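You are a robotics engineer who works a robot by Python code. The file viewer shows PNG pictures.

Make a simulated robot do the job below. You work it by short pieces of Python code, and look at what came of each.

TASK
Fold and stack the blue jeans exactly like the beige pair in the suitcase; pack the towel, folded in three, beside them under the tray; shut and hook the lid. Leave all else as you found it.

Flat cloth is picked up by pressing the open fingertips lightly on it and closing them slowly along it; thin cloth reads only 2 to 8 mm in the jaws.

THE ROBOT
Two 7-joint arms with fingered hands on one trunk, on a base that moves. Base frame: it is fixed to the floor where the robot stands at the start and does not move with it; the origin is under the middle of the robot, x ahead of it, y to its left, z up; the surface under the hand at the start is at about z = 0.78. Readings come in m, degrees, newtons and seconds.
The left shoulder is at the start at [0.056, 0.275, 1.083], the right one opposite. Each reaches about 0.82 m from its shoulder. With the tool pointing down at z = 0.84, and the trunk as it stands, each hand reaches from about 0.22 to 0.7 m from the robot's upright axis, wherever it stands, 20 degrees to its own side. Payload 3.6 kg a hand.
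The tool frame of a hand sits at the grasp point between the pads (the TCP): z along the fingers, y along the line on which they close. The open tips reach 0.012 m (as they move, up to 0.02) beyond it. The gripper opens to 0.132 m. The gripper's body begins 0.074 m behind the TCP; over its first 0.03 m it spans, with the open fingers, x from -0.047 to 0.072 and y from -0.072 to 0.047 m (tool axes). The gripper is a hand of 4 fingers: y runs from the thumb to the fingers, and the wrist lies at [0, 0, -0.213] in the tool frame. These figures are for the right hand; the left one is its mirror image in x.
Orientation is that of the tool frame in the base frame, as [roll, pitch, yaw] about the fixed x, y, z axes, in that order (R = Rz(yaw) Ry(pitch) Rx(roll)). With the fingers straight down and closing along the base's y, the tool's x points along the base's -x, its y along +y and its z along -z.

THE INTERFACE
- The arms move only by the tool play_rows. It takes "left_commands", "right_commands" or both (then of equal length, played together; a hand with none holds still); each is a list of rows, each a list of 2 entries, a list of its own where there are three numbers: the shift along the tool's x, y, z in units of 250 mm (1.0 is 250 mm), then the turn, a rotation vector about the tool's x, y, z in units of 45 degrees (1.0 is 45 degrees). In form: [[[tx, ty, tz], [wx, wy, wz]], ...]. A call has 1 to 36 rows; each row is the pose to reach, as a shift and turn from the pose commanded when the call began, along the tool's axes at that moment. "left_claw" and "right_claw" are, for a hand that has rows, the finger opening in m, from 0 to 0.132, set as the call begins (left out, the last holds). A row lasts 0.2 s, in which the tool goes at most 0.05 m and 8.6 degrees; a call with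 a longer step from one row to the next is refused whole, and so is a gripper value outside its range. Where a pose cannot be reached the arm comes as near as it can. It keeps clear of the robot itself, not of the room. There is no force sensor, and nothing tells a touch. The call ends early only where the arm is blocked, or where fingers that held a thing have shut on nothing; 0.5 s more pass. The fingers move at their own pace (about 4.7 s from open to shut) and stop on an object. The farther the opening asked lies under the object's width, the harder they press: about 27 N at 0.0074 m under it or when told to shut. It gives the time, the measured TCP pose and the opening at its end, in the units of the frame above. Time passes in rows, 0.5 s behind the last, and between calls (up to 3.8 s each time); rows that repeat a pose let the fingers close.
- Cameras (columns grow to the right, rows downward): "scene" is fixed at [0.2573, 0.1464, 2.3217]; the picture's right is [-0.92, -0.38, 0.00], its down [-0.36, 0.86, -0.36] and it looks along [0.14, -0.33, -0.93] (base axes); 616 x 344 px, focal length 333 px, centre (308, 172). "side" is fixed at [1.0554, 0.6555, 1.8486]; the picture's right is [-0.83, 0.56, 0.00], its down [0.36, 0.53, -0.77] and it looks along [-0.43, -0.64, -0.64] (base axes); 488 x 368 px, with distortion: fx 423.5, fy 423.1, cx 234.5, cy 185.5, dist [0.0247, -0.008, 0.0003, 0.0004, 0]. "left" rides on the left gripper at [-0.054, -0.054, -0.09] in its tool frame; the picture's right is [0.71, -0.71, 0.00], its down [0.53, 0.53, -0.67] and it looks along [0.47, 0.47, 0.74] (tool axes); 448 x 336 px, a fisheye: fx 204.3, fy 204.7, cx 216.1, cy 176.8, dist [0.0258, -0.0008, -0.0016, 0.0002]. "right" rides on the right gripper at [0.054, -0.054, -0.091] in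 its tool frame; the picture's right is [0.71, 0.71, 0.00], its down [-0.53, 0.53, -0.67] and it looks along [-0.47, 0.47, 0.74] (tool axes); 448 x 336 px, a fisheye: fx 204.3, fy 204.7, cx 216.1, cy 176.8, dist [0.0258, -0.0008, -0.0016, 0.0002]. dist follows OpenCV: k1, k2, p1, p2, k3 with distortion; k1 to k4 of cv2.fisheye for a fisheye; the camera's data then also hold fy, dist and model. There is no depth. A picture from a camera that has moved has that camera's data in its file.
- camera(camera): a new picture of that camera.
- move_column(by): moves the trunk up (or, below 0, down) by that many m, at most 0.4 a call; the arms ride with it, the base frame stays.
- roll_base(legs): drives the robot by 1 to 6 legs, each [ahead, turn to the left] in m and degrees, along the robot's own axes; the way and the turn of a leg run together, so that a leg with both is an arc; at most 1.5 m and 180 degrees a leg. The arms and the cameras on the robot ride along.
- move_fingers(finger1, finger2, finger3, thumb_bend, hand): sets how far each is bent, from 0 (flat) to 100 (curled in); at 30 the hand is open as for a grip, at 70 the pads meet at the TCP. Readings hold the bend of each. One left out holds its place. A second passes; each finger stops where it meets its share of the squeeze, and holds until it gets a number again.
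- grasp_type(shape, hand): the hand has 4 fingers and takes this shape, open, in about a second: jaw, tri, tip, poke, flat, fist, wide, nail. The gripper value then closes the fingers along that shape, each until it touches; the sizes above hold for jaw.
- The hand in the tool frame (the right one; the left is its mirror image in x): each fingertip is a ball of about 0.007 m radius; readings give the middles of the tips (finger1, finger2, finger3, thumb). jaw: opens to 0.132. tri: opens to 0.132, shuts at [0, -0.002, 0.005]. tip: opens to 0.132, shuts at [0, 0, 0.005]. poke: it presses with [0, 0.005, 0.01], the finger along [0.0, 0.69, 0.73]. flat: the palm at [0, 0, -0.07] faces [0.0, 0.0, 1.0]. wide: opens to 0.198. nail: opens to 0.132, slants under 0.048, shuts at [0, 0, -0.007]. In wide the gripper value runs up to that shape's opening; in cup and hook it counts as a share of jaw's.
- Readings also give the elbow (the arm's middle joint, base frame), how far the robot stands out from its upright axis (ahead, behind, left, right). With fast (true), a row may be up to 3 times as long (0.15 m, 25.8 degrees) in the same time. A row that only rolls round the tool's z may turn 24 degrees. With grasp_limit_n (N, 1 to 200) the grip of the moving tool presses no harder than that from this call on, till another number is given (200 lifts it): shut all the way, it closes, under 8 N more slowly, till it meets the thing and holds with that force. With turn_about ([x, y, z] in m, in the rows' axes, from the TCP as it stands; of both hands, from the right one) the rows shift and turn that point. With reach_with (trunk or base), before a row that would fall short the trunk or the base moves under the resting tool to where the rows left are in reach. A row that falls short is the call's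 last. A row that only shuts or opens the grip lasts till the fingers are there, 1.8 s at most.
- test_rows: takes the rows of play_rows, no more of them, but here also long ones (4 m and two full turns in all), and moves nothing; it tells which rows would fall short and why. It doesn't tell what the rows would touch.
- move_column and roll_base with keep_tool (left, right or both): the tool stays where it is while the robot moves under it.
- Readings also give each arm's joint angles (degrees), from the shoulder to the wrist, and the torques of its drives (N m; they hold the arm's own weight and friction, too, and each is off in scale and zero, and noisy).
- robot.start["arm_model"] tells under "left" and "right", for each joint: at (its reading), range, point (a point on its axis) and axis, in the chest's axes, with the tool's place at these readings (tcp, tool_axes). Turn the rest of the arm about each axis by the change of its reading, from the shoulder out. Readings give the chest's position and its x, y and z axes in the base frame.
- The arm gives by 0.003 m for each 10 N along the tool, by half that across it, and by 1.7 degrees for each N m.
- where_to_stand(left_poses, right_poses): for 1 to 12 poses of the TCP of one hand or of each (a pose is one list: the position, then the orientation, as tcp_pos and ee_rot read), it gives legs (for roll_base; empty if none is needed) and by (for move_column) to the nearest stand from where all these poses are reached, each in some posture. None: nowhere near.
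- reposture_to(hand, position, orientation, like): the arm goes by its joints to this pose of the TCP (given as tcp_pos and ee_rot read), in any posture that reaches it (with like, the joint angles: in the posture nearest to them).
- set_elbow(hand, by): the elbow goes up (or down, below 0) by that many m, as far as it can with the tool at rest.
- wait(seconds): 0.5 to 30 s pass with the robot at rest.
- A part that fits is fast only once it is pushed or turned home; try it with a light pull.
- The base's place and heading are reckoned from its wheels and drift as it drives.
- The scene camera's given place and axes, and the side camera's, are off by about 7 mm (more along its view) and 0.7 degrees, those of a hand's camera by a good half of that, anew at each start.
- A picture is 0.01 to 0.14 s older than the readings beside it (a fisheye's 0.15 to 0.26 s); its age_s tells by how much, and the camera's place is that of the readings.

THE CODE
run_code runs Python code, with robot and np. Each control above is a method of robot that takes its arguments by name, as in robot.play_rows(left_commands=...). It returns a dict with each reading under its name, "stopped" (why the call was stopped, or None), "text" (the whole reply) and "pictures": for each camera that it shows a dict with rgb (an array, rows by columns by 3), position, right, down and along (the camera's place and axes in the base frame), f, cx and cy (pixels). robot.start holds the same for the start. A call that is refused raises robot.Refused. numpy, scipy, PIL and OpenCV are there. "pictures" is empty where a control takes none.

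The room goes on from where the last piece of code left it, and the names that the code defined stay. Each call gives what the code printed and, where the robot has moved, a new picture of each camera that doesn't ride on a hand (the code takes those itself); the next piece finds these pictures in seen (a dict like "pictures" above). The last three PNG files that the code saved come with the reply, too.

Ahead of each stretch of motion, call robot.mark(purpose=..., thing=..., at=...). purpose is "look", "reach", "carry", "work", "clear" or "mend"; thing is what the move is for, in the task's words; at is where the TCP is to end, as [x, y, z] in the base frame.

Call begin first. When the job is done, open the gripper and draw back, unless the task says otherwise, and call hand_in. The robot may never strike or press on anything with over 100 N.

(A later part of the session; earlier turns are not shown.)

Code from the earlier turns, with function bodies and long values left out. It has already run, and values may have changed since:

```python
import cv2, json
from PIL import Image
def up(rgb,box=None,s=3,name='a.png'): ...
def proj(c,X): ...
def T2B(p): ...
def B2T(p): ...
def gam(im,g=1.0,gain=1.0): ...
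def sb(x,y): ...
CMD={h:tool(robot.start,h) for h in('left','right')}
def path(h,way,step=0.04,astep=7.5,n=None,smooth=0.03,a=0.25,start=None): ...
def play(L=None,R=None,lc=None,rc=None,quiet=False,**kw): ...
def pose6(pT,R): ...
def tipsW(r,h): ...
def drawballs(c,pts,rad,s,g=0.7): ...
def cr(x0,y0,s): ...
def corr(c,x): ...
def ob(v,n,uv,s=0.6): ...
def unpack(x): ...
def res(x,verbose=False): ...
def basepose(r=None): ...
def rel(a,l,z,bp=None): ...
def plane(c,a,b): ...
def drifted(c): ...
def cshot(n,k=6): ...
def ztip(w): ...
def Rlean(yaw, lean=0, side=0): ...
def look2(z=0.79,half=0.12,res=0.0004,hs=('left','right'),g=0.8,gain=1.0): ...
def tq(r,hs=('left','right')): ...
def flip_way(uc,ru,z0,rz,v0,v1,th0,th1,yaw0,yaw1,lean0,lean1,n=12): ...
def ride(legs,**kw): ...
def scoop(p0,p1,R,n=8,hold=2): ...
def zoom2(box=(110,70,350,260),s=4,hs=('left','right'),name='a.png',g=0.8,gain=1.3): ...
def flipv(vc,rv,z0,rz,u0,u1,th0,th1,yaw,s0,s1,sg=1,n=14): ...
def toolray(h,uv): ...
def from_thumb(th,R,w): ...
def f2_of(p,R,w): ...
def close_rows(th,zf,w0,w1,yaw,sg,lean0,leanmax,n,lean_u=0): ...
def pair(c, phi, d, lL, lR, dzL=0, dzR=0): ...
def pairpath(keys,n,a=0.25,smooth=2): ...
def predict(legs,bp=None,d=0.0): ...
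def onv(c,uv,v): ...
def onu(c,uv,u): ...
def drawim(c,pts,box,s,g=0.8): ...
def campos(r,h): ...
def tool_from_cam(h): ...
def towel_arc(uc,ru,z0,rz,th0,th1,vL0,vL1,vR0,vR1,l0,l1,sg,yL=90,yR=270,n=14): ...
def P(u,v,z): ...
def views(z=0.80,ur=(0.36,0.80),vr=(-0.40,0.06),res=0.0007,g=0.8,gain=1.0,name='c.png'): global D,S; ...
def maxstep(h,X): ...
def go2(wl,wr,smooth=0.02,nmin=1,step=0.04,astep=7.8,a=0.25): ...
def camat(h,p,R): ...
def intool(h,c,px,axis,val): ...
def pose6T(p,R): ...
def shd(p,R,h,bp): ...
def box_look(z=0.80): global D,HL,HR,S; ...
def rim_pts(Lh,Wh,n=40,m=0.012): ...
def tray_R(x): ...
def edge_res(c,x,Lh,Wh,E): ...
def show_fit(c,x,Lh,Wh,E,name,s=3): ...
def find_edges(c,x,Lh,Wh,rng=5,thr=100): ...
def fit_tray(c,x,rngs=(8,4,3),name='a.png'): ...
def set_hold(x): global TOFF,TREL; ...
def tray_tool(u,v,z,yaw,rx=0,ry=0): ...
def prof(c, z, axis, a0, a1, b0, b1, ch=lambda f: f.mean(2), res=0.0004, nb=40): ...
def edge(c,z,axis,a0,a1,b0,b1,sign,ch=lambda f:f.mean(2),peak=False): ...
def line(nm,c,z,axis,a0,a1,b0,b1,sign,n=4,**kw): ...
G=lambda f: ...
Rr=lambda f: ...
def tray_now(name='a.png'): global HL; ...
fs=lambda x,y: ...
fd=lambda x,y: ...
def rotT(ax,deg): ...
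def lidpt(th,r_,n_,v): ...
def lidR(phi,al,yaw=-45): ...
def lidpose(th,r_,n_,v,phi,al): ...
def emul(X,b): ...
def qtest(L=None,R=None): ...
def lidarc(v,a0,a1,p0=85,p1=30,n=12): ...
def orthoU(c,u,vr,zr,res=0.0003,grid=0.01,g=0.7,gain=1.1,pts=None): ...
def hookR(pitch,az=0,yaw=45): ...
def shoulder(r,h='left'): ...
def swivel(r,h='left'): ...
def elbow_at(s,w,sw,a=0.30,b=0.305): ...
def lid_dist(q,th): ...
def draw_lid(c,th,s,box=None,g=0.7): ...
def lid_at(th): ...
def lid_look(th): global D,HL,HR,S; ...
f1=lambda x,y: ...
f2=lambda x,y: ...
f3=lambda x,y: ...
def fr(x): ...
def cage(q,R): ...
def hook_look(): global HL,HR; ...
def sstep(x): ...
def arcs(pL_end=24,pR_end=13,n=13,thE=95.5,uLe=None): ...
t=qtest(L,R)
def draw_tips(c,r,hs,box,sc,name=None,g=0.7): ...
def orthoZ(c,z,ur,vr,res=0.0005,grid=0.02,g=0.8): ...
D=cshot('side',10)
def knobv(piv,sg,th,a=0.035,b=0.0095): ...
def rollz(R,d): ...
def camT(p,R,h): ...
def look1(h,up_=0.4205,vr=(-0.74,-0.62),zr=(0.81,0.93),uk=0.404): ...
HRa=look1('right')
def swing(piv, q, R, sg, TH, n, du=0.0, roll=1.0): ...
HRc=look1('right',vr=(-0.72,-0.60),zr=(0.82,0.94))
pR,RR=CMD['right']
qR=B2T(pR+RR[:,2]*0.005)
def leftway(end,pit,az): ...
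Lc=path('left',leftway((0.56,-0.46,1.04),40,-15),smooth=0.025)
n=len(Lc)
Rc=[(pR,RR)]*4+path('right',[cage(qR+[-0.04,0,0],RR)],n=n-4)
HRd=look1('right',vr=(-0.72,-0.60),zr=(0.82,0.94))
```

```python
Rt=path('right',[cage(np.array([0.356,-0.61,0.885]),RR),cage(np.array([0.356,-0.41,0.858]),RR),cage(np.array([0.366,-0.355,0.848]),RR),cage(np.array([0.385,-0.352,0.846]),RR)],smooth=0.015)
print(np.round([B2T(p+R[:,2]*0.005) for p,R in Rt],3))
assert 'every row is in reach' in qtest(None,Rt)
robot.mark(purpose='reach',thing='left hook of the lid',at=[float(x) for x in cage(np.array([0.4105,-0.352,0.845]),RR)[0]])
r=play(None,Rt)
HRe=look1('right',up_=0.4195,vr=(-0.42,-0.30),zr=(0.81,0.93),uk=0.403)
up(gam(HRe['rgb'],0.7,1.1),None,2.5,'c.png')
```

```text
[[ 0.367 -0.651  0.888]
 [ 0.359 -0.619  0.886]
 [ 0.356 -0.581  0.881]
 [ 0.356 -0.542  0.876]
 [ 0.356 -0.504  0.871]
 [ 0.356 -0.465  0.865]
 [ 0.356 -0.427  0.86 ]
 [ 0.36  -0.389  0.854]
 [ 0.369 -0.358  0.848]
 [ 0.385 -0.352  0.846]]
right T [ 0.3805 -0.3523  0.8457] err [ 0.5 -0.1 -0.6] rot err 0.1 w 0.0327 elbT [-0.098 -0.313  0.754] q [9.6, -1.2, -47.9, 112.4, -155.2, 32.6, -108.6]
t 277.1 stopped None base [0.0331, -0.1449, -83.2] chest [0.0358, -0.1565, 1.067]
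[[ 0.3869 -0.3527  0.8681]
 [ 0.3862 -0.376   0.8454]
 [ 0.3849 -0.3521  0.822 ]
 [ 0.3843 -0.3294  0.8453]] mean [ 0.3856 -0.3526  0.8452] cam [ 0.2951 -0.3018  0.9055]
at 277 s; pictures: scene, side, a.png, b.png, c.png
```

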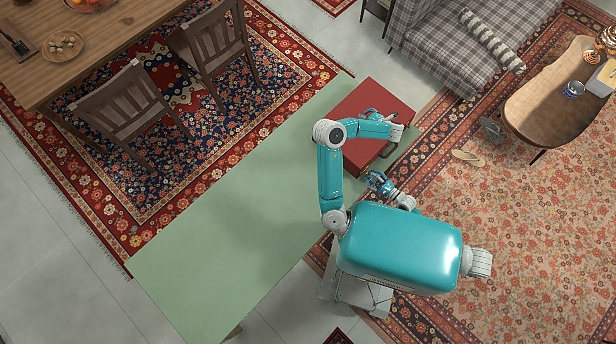

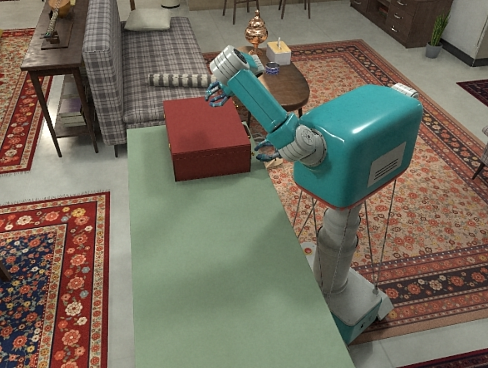

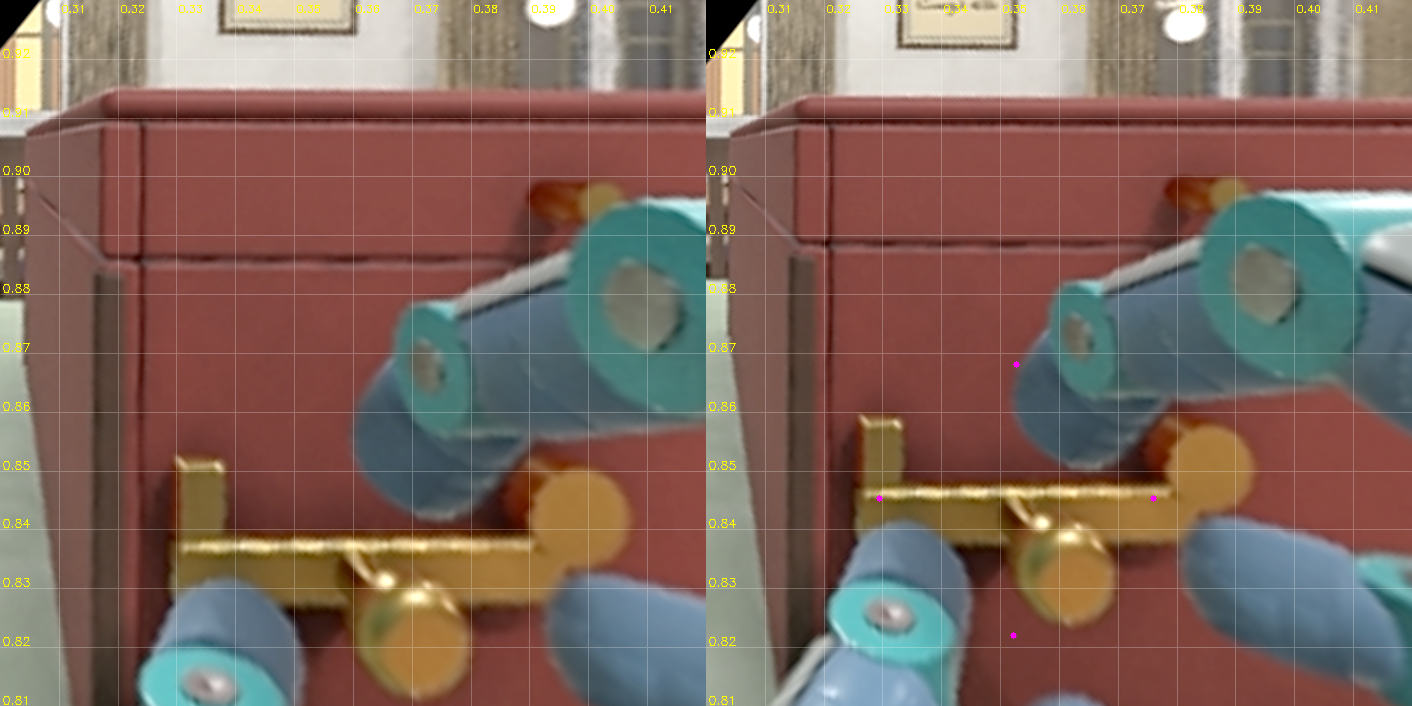

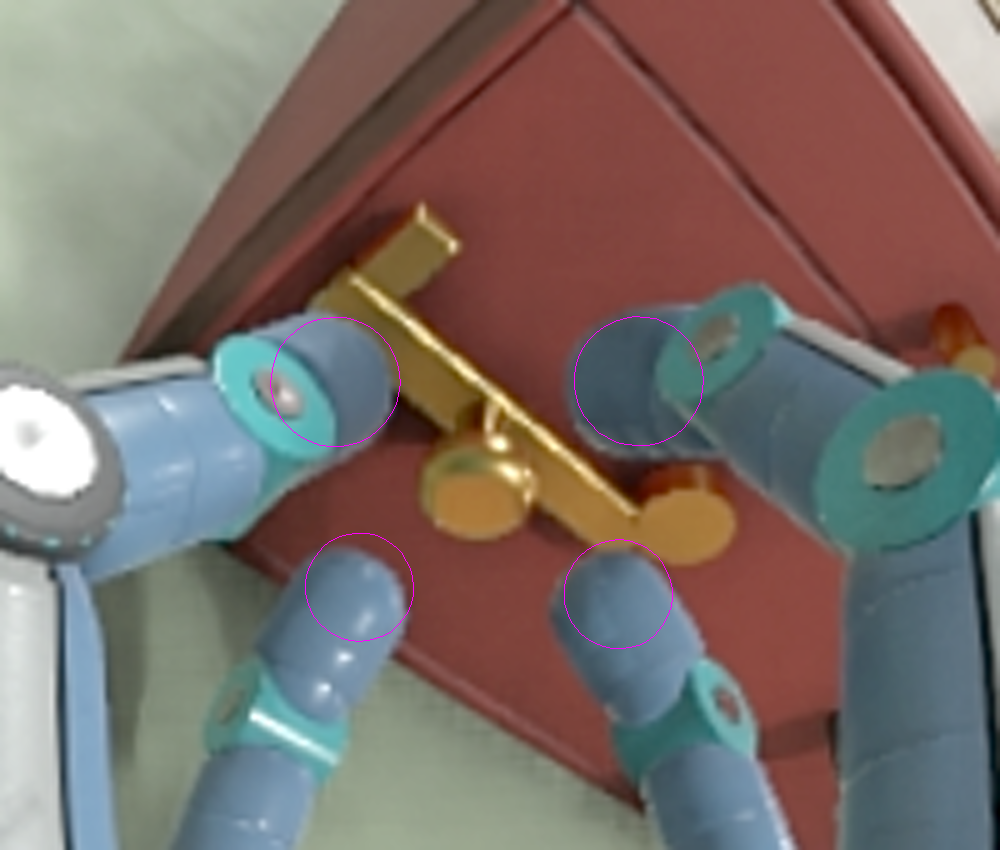

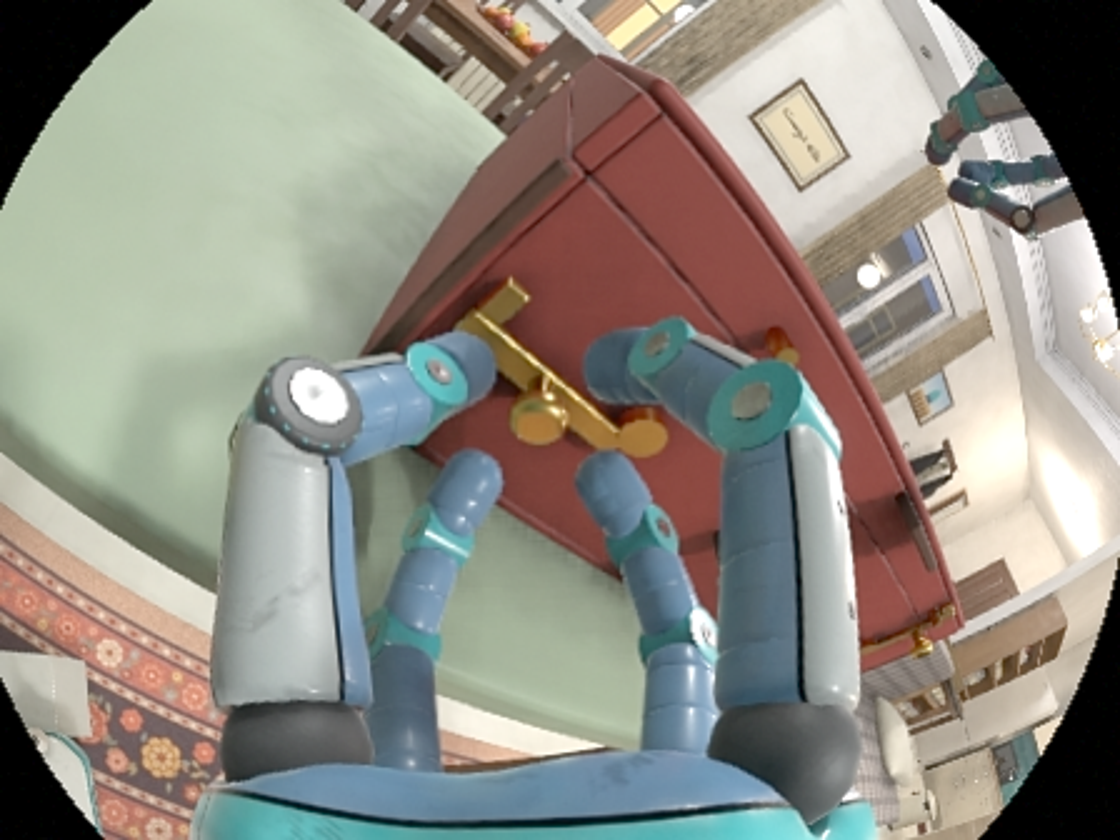

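```python
def prof(c,u,v0,v1,zr=(0.76,0.94),res=0.0002):
    zs=np.arange(zr[0],zr[1],res); vs=np.linspace(v0,v1,15); Z,V=np.meshgrid(zs,vs,indexing='ij')
    uv=proj(c,T2B(np.stack([np.full_like(Z,u),V,Z],-1))).astype(np.float32)
    im=cv2.remap(c['rgb'],uv[...,0],uv[...,1],cv2.INTER_CUBIC).astype(float).mean(1)
    return zs,im
Image.fromarray(np.hstack([orthoU(HRd,0.428,(-0.75,-0.55),(0.77,0.94),0.00025),orthoU(HRe,0.428,(-0.49,-0.29),(0.77,0.94),0.00025)])).save('a.png')
Image.fromarray(np.hstack([orthoU(HRa,0.428,(-0.75,-0.55),(0.77,0.94),0.00025),orthoU(HRc,0.428,(-0.75,-0.55),(0.77,0.94),0.00025)])).save('b.png')
for nm,c,vv in (('d',HRd,(-0.60,-0.615)),('d2',HRd,(-0.625,-0.635)),('e',HRe,(-0.374,-0.384)),('e2',HRe,(-0.326,-0.329)),('a',HRa,(-0.700,-0.705)),('c',HRc,(-0.60,-0.615))):
    zs,im=prof(c,0.428,*vv)
    red=im[:,0]-im[:,1]; lum=im.sum(1)
    from scipy.ndimage import gaussian_filter1d as gf
    d=gf(lum,3,order=2); g=gf(red,3,order=1)
    def pk(a,lo,hi): m=(zs>lo)&(zs<hi); return round(zs[m][np.argmax(a[m])],4)
    print(nm,'bottom',pk(g,0.77,0.80),'seam',pk(d,0.878,0.90),'upper',pk(d,0.903,0.9195),'cam',B2T(c['position']))
```

```text
d bottom 0.7818 seam 0.8928 upper 0.918 cam [ 0.2813 -0.617   0.9494]
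d2 bottom 0.7702 seam 0.8928 upper 0.9178 cam [ 0.2813 -0.617   0.9494]
e bottom 0.789 seam 0.8848 upper 0.9102 cam [ 0.2951 -0.3018  0.9055]
e2 bottom 0.7988 seam 0.885 upper 0.915 cam [ 0.2951 -0.3018  0.9055]
a bottom 0.7824 seam 0.8938 upper 0.9184 cam [ 0.3248 -0.7474  0.9059]
c bottom 0.78 seam 0.8916 upper 0.9168 cam [ 0.324  -0.6165  0.9478]
at 277 s; pictures: a.png, b.png
```

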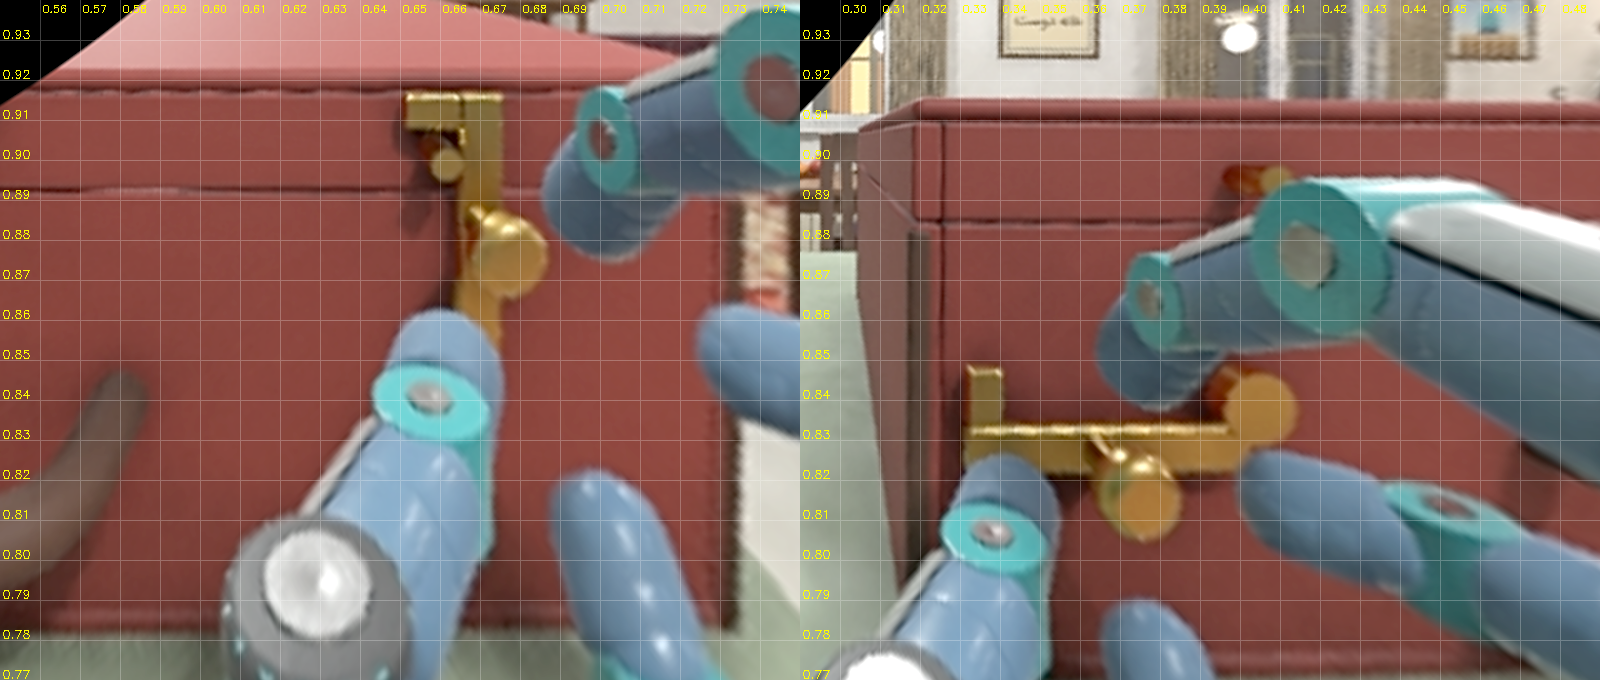

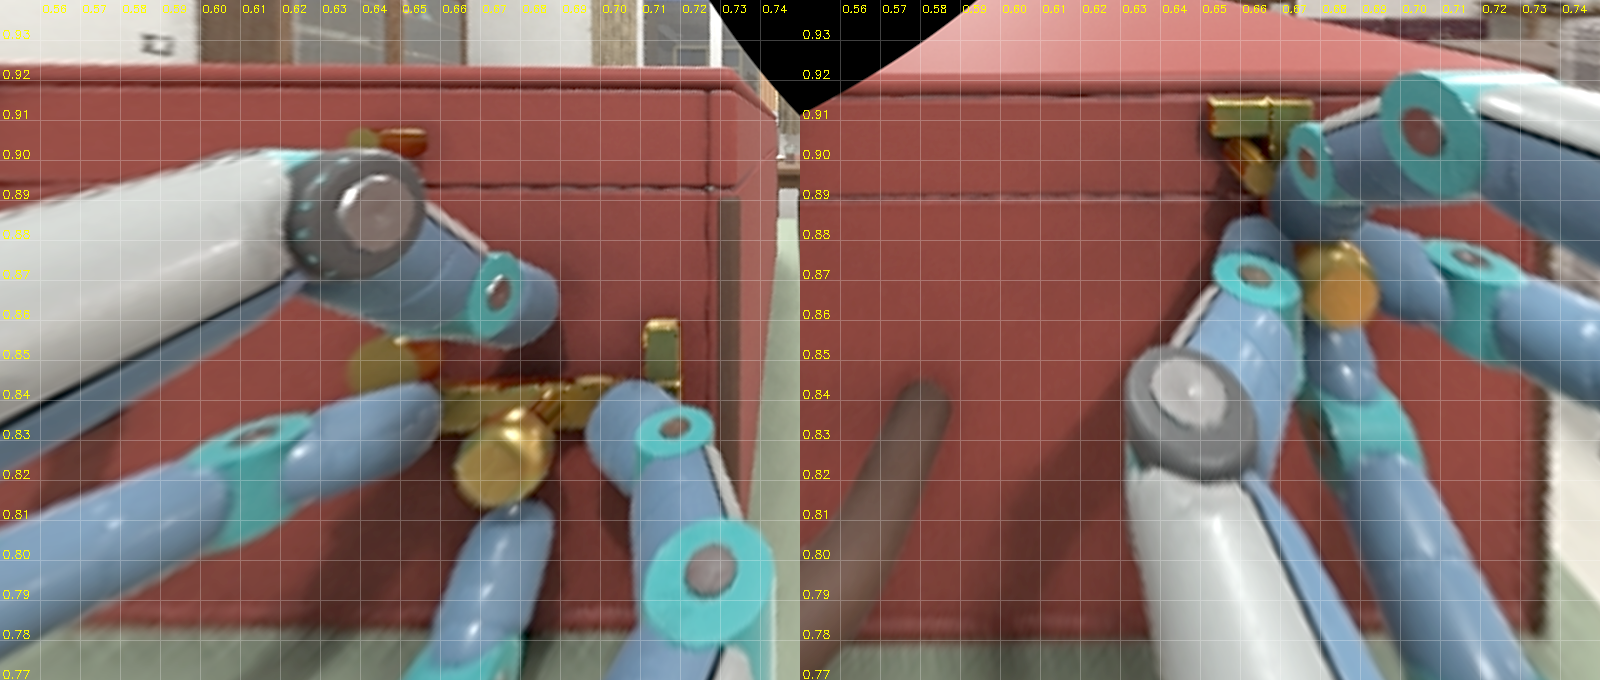

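```python
qk=np.array([0.4092,-0.3606,0.8335])
A=path('right',[cage(np.array([0.390,qk[1],qk[2]+0.0005]),RR),cage(qk,RR)],smooth=0.005,step=0.012)
print(np.round([B2T(p+R[:,2]*0.005) for p,R in A],4))
pivL=np.array([-0.3962,0.8442])
Sx=swing(pivL,qk,RR,1,91,14)
t=qtest(None,A+Sx); print(t); assert 'every row is in reach' in t
r=play(None,A)
HRf=cshot('right',6); rf=r
r=play(None,[A[-1]]*5,rc=0.0,grasp_limit_n=14)
tq(r,['right'])
HRg=look1('right',up_=0.4175,vr=(-0.42,-0.30),zr=(0.81,0.93),uk=0.400)
Image.fromarray(np.hstack([orthoU(HRf,0.4175,(-0.42,-0.30),(0.81,0.93),0.00017),orthoU(HRf,0.400,(-0.42,-0.30),(0.81,0.93),0.00017)])).save('c.png')
```

```text
[[ 0.3885 -0.358   0.8376]
 [ 0.3983 -0.3606  0.8338]
 [ 0.4092 -0.3606  0.8335]]
right hand would fall short: row 10 (row 10: the arm would meet the robot's body; short by 0.005 m and 7.0 degrees; another posture of the arm reaches the last pose; with reach_with the robot looks for a place from which the rows are in reach)
Traceback (most recent call last):
  File "code145", line 6, in <module>
    t=qtest(None,A+Sx); print(t); assert 'every row is in reach' in t
                                         ^^^^^^^^^^^^^^^^^^^^^^^^^^^^
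AssertionError
at 277 s; pictures: scene, side
```

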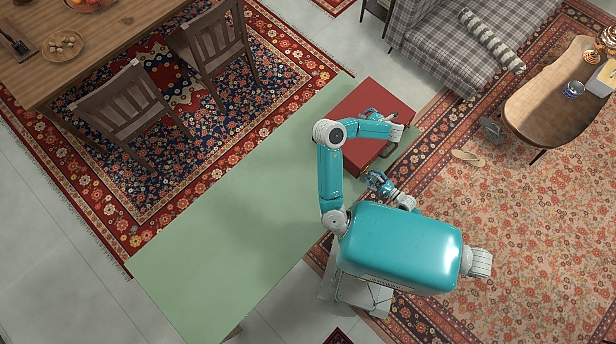

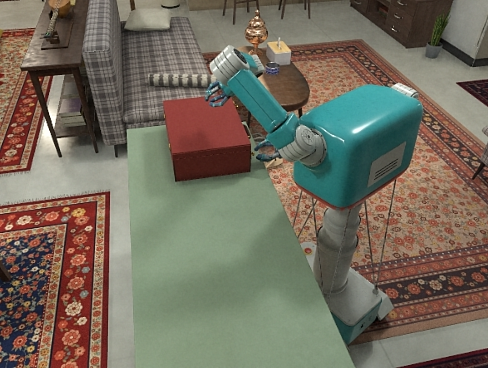

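```python
def planL(pit,az,r0=-134.5,roll=1.0,n=14,TH=91):
    Rk=rollz(hookR(pit,az,45),r0)
    A=path('right',[cage(np.array([0.390,qk[1],qk[2]+0.0005]),Rk),cage(qk,Rk)],smooth=0.005,step=0.010,astep=4)
    return Rk,A,swing(pivL,qk,Rk,1,TH,n,roll=roll)
for pit,az,roll in ((4,2,0.5),(4,2,0.0),(4,5,1),(4,8,1),(1,2,1),(1,6,1),(7,2,1),(7,6,1),(4,-2,1)):
    Rk,A,Sx=planL(pit,az,roll=roll)
    print(pit,az,roll,len(A),qtest(None,A+Sx))
```

```text
4 2 0.5 4 every row is in reach
4 2 0.0 4 every row is in reach
4 5 1 4 every row is in reach
4 8 1 4 every row is in reach
1 2 1 4 right hand would fall short: row 12 (row 12: the arm would meet the robot's body; short by 0.002 m and 4.0 degrees; another posture of the arm reaches the last pose; with reach_with the robot looks for a place from which the rows are in reach)
1 6 1 4 every row is in reach
7 2 1 4 right hand would fall short: row 9 (row 9: the arm would meet the robot's body; short by 0.002 m and 4.0 degrees; another posture of the arm reaches the last pose; with reach_with the robot looks for a place from which the rows are in reach)
7 6 1 4 every row is in reach
4 -2 1 4 right hand would fall short: row 8, 9, 10, 11, 12, 13, 14, 15, 16, 17, 18 (row 8: the arm would meet the robot's body; short by 0.005 m and 7.0 degrees; another posture of the arm reaches the last pose; with reach_with the robot looks for a place from which the rows are in reach)
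at 277 s; pictures: scene, side
```

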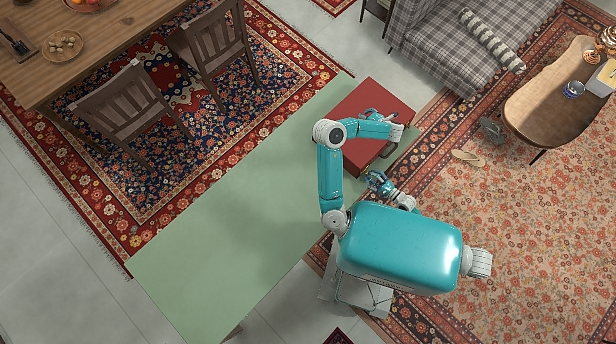

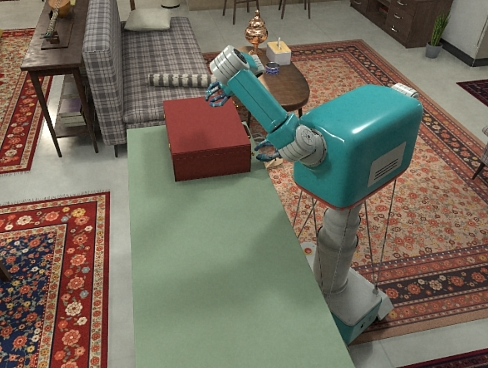

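```python
qk=np.array([0.4088,-0.3606,0.8335])
Rk,A,Sx=planL(4,6.5)
t=qtest(None,A+Sx); print(t); assert 'every row is in reach' in t
r=play(None,A,rc=0.028)
HRf=cshot('right',6); rf=r
r=play(None,[A[-1]]*4,rc=0.0,grasp_limit_n=14)
tq(r,['right'])
HRg=look1('right',up_=0.4175,vr=(-0.42,-0.30),zr=(0.81,0.93),uk=0.400)
Image.fromarray(np.hstack([orthoU(HRf,0.4175,(-0.42,-0.30),(0.81,0.93),0.00017),orthoU(HRf,0.400,(-0.42,-0.30),(0.81,0.93),0.00017)])).save('c.png')
```

```text
every row is in reach
right T [ 0.4045 -0.3613  0.8338] err [ 0.6 -0.1 -0. ] rot err 0.1 w 0.0279 elbT [-0.085 -0.361  0.764] q [18.8, 1.5, -48.7, 104.5, -145.4, 27.6, -109.8]
t 278.4 stopped None base [0.0331, -0.1449, -83.2] chest [0.0359, -0.1565, 1.067]
right T [ 0.4033 -0.3611  0.8346] err [-0.5  0.1  0.8] rot err 0.2 w 0.0082 elbT [-0.085 -0.361  0.764] q [18.6, 1.6, -48.7, 104.8, -145.5, 27.6, -109.8]
t 280.3 stopped None base [0.0331, -0.1449, -83.2] chest [0.0356, -0.1563, 1.067]
right tq [6.26, -3.81, 0.79, 3.5, -0.02, -0.29, 0.03] tips [[0.0134, -0.0003, 0.0034], [0.0, 0.0068, 0.0053], [-0.0064, 0.0006, 0.0051], [0.0001, -0.0102, 0.004]] bend [67.0, 70.0, 70.0, 67.0]
[[ 0.4076 -0.3605  0.8477]
 [ 0.4093 -0.3673  0.8342]
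 [ 0.408  -0.3611  0.8279]
 [ 0.4062 -0.3505  0.8345]] mean [ 0.4078 -0.3598  0.8361] cam [ 0.3142 -0.3174  0.8943]
at 280 s; pictures: scene, side, a.png, b.png, c.png
```

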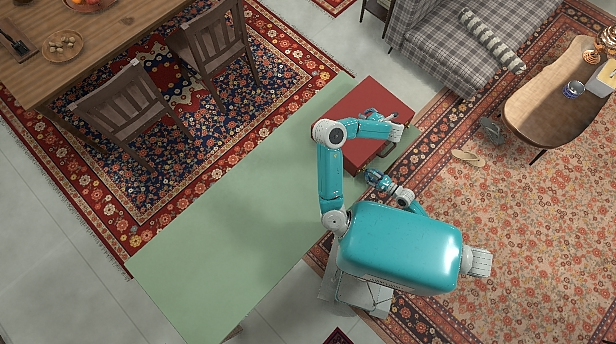

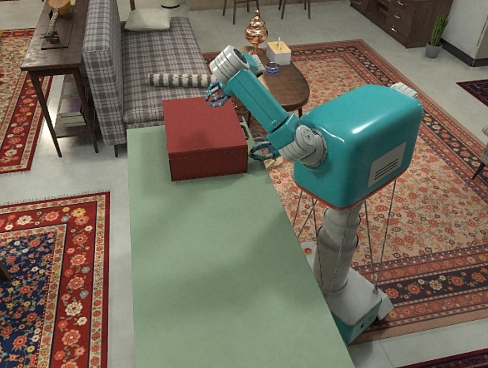

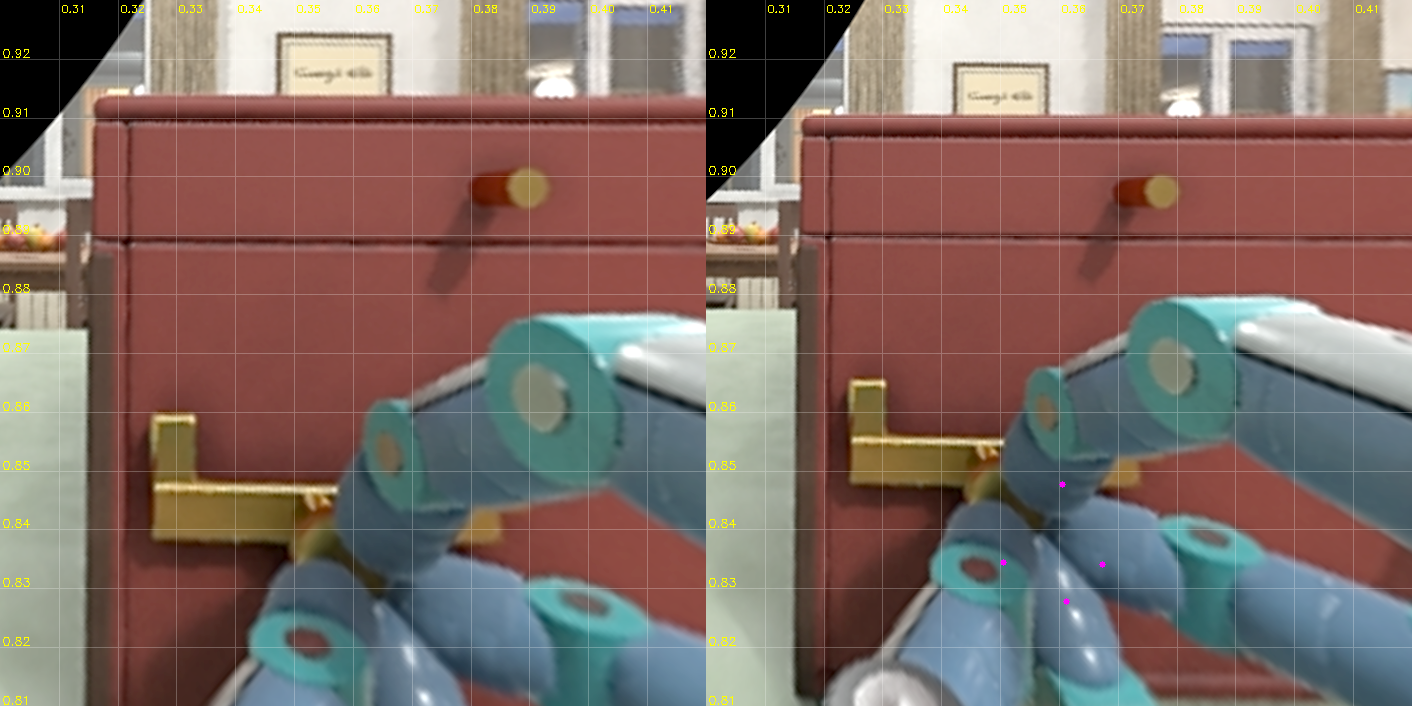

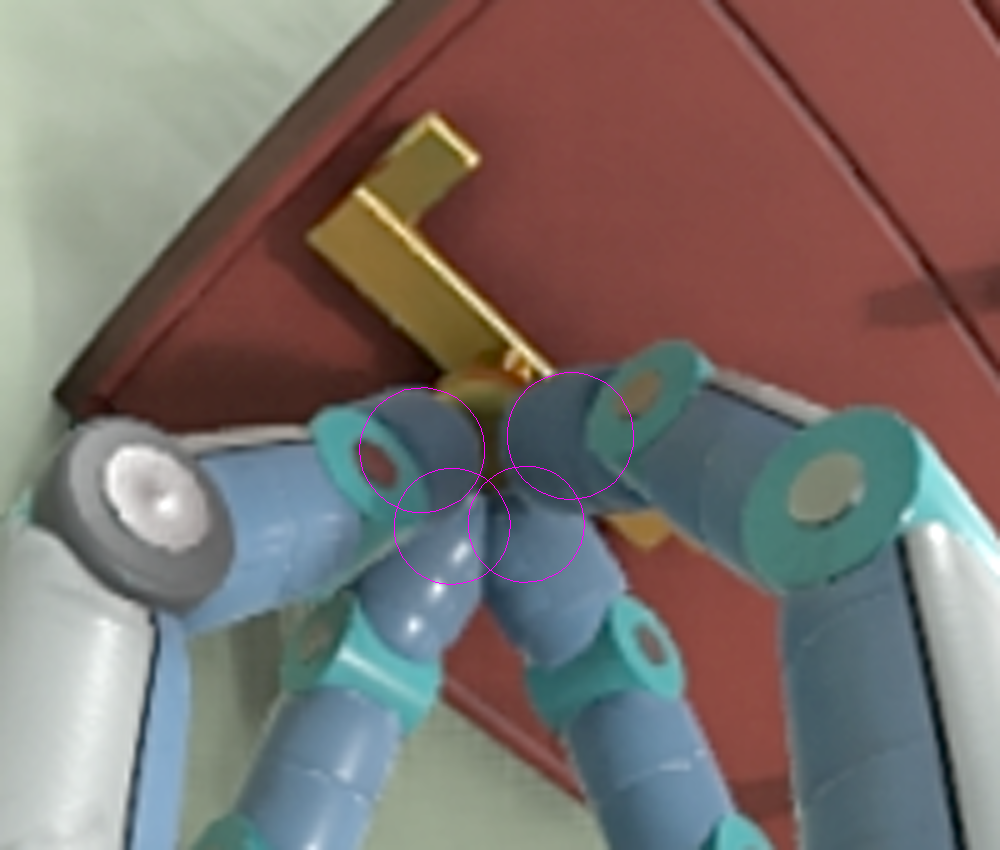

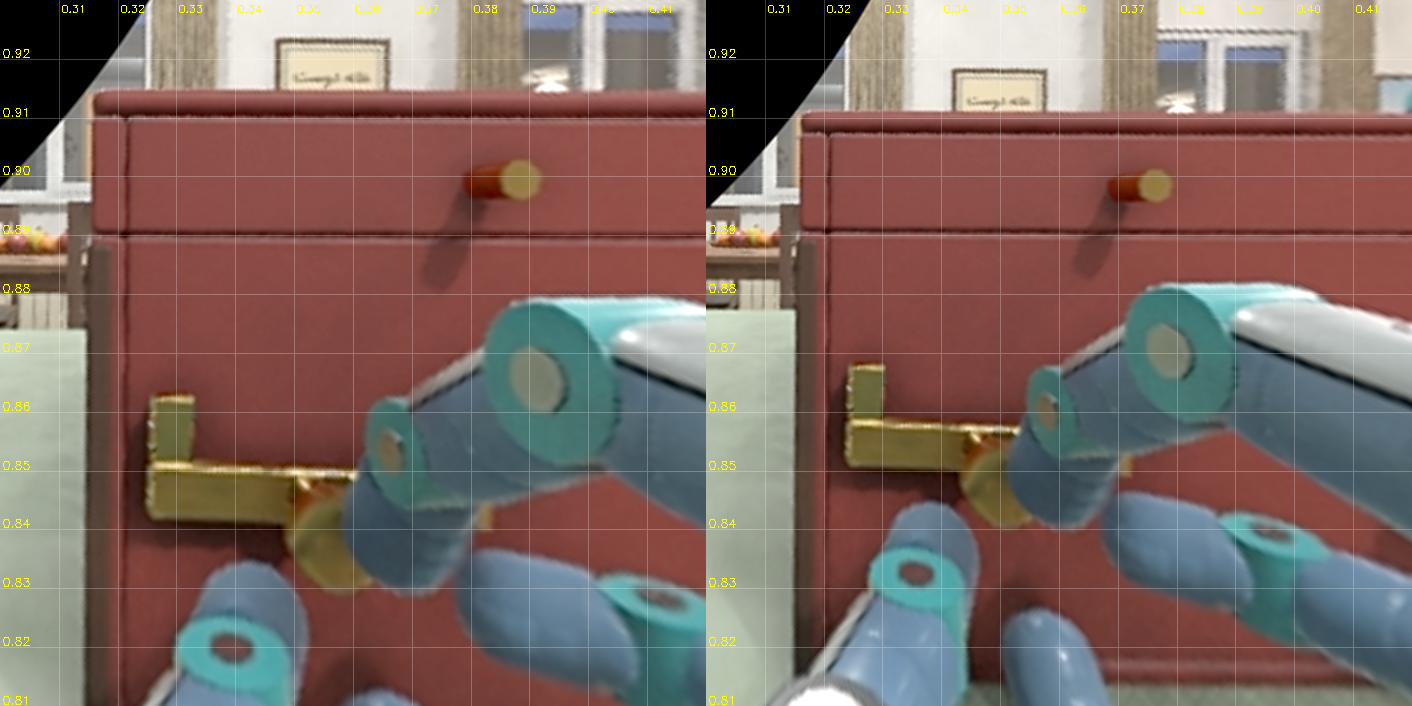

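```python
S2=cshot('scene',10); D2=cshot('side',10)
S0=robot.start['pictures']
def blend(a,b): 
    ga=cv2.cvtColor(a,cv2.COLOR_RGB2GRAY); gb=cv2.cvtColor(b,cv2.COLOR_RGB2GRAY); return np.dstack([ga,gb,gb])
Image.fromarray(np.hstack([orthoZ(D,0.915,(0.36,0.80),(-0.80,-0.26),0.0008),orthoZ(D2,0.915,(0.36,0.80),(-0.80,-0.26),0.0008)])).save('a.png')
up(np.hstack([S0['side']['rgb'][60:200,130:290],D['rgb'][60:200,130:290],D2['rgb'][60:200,130:290]]),None,4,'b.png')
HRh=cshot('right',10)
Image.fromarray(np.hstack([orthoU(HRh,0.441,(-0.50,-0.30),(0.76,0.93),0.00025),orthoZ(HRh,0.776,(0.33,0.50),(-0.50,-0.30),0.00025,grid=0.01)])).save('c.png')
```

```text
Traceback (most recent call last):
  File "code148", line 8, in <module>
    Image.fromarray(np.hstack([orthoU(HRh,0.441,(-0.50,-0.30),(0.76,0.93),0.00025),orthoZ(HRh,0.776,(0.33,0.50),(-0.50,-0.30),0.00025,grid=0.01)])).save('c.png')
                    ~~~~~~~~~^^^^^^^^^^^^^^^^^^^^^^^^^^^^^^^^^^^^^^^^^^^^^^^^^^^^^^^^^^^^^^^^^^^^^^^^^^^^^^^^^^^^^^^^^^^^^^^^^^^^^^^^^^^^^^^^^^^^^
ValueError: all the input array dimensions except for the concatenation axis must match exactly, but along dimension 0, the array at index 0 has size 681 and the array at index 1 has size 680
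at 280 s; pictures: a.png, b.png
```

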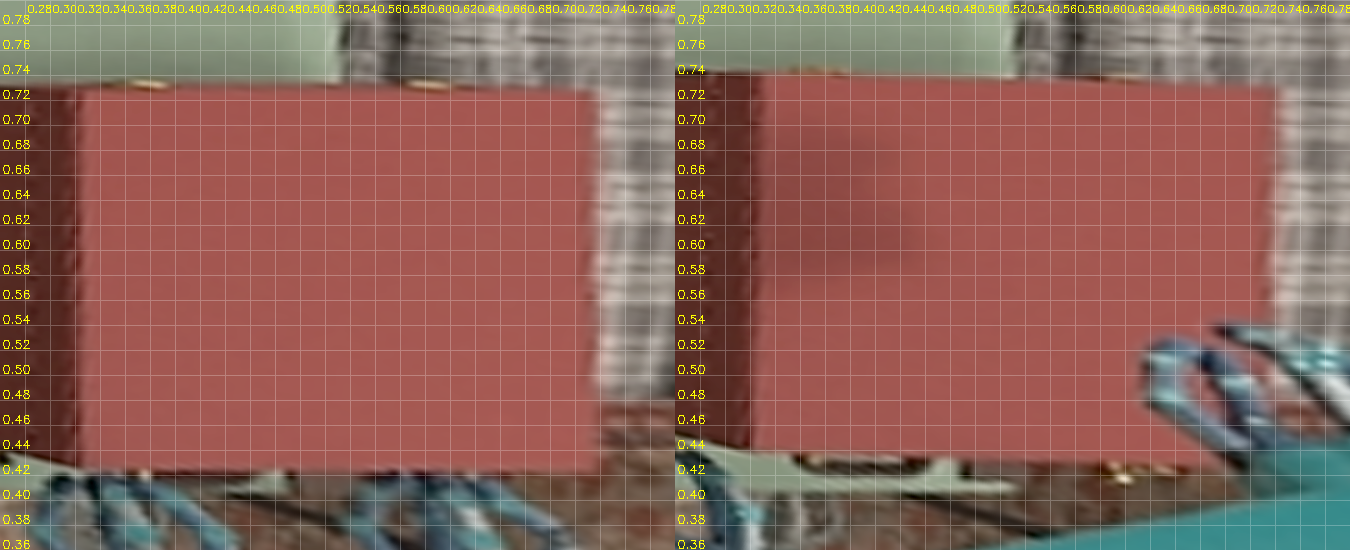

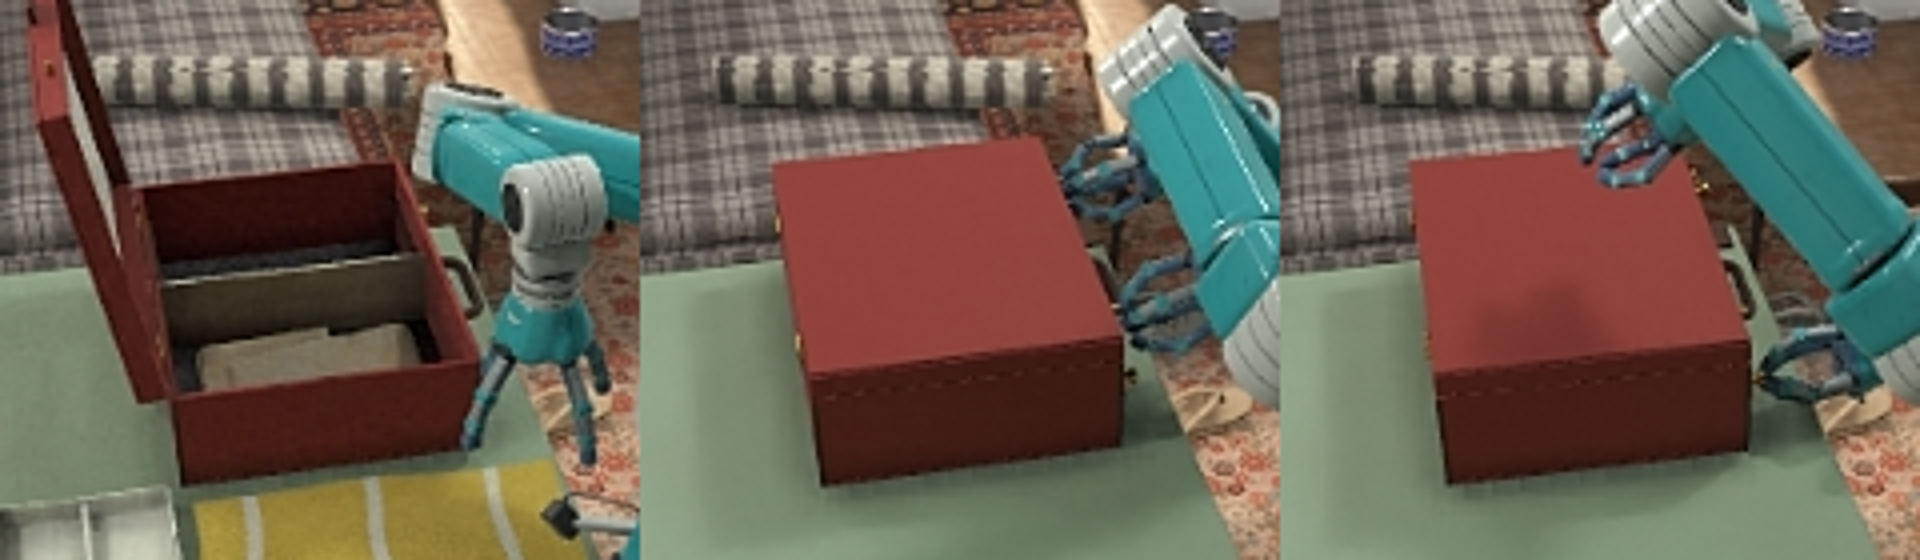

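```python
q=np.array([0.4045,-0.3606,0.8345])
A=[cage(qk+(q-qk)*f,Rk) for f in (0.7,1,1,1,1)]
robot.mark(purpose='mend',thing='left hook of the lid',at=[float(x) for x in cage(np.array([0.425,-0.3606,0.8345]),Rk)[0]])
r=play(None,A,rc=0.036)
tq(r,['right'])
```

```text
right T [ 0.3998 -0.361   0.8345] err [ 0.3  0.2 -0.3] rot err 0.1 w 0.0364 elbT [-0.088 -0.36   0.763] q [18.2, 2.0, -48.7, 105.6, -145.6, 28.0, -109.7]
t 281.4 stopped None base [0.0331, -0.1449, -83.2] chest [0.0358, -0.1566, 1.067]
right tq [6.55, -5.21, 1.02, 4.71, 0.09, -0.68, 0.04] tips [[0.0249, -0.0006, 0.0052], [0.0, 0.025, 0.0053], [-0.0241, 0.0001, 0.0051], [0.0008, -0.0261, 0.0053]] bend [59.0, 59.0, 59.0, 59.0]
at 281 s; pictures: scene, side
```

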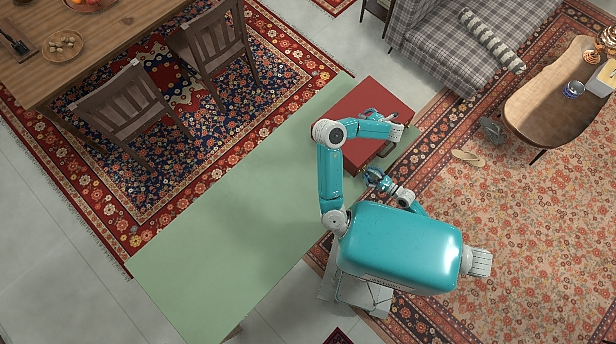

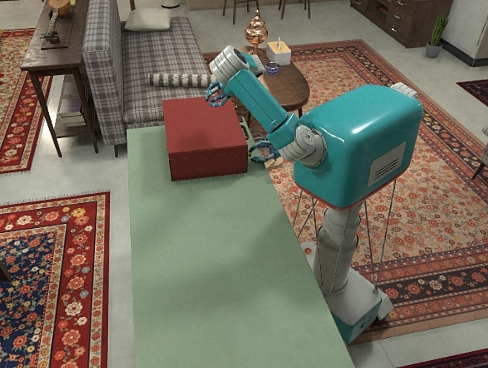

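```python
HRi=look1('right',up_=0.433,vr=(-0.42,-0.30),zr=(0.80,0.92),uk=0.415)
a=orthoU(HRi,0.441,(-0.50,-0.30),(0.76,0.93),0.00025); b=orthoU(HRe,0.424,(-0.50,-0.30),(0.76,0.93),0.00025)
Image.fromarray(np.hstack([a,b])).save('c.png')
```

```text
[[ 0.4066 -0.3598  0.859 ]
 [ 0.4079 -0.3852  0.8339]
 [ 0.4032 -0.3605  0.8101]
 [ 0.4022 -0.3345  0.8352]] mean [ 0.405  -0.36    0.8345] cam [ 0.3109 -0.3175  0.8942]
at 281 s; pictures: a.png, b.png, c.png
```

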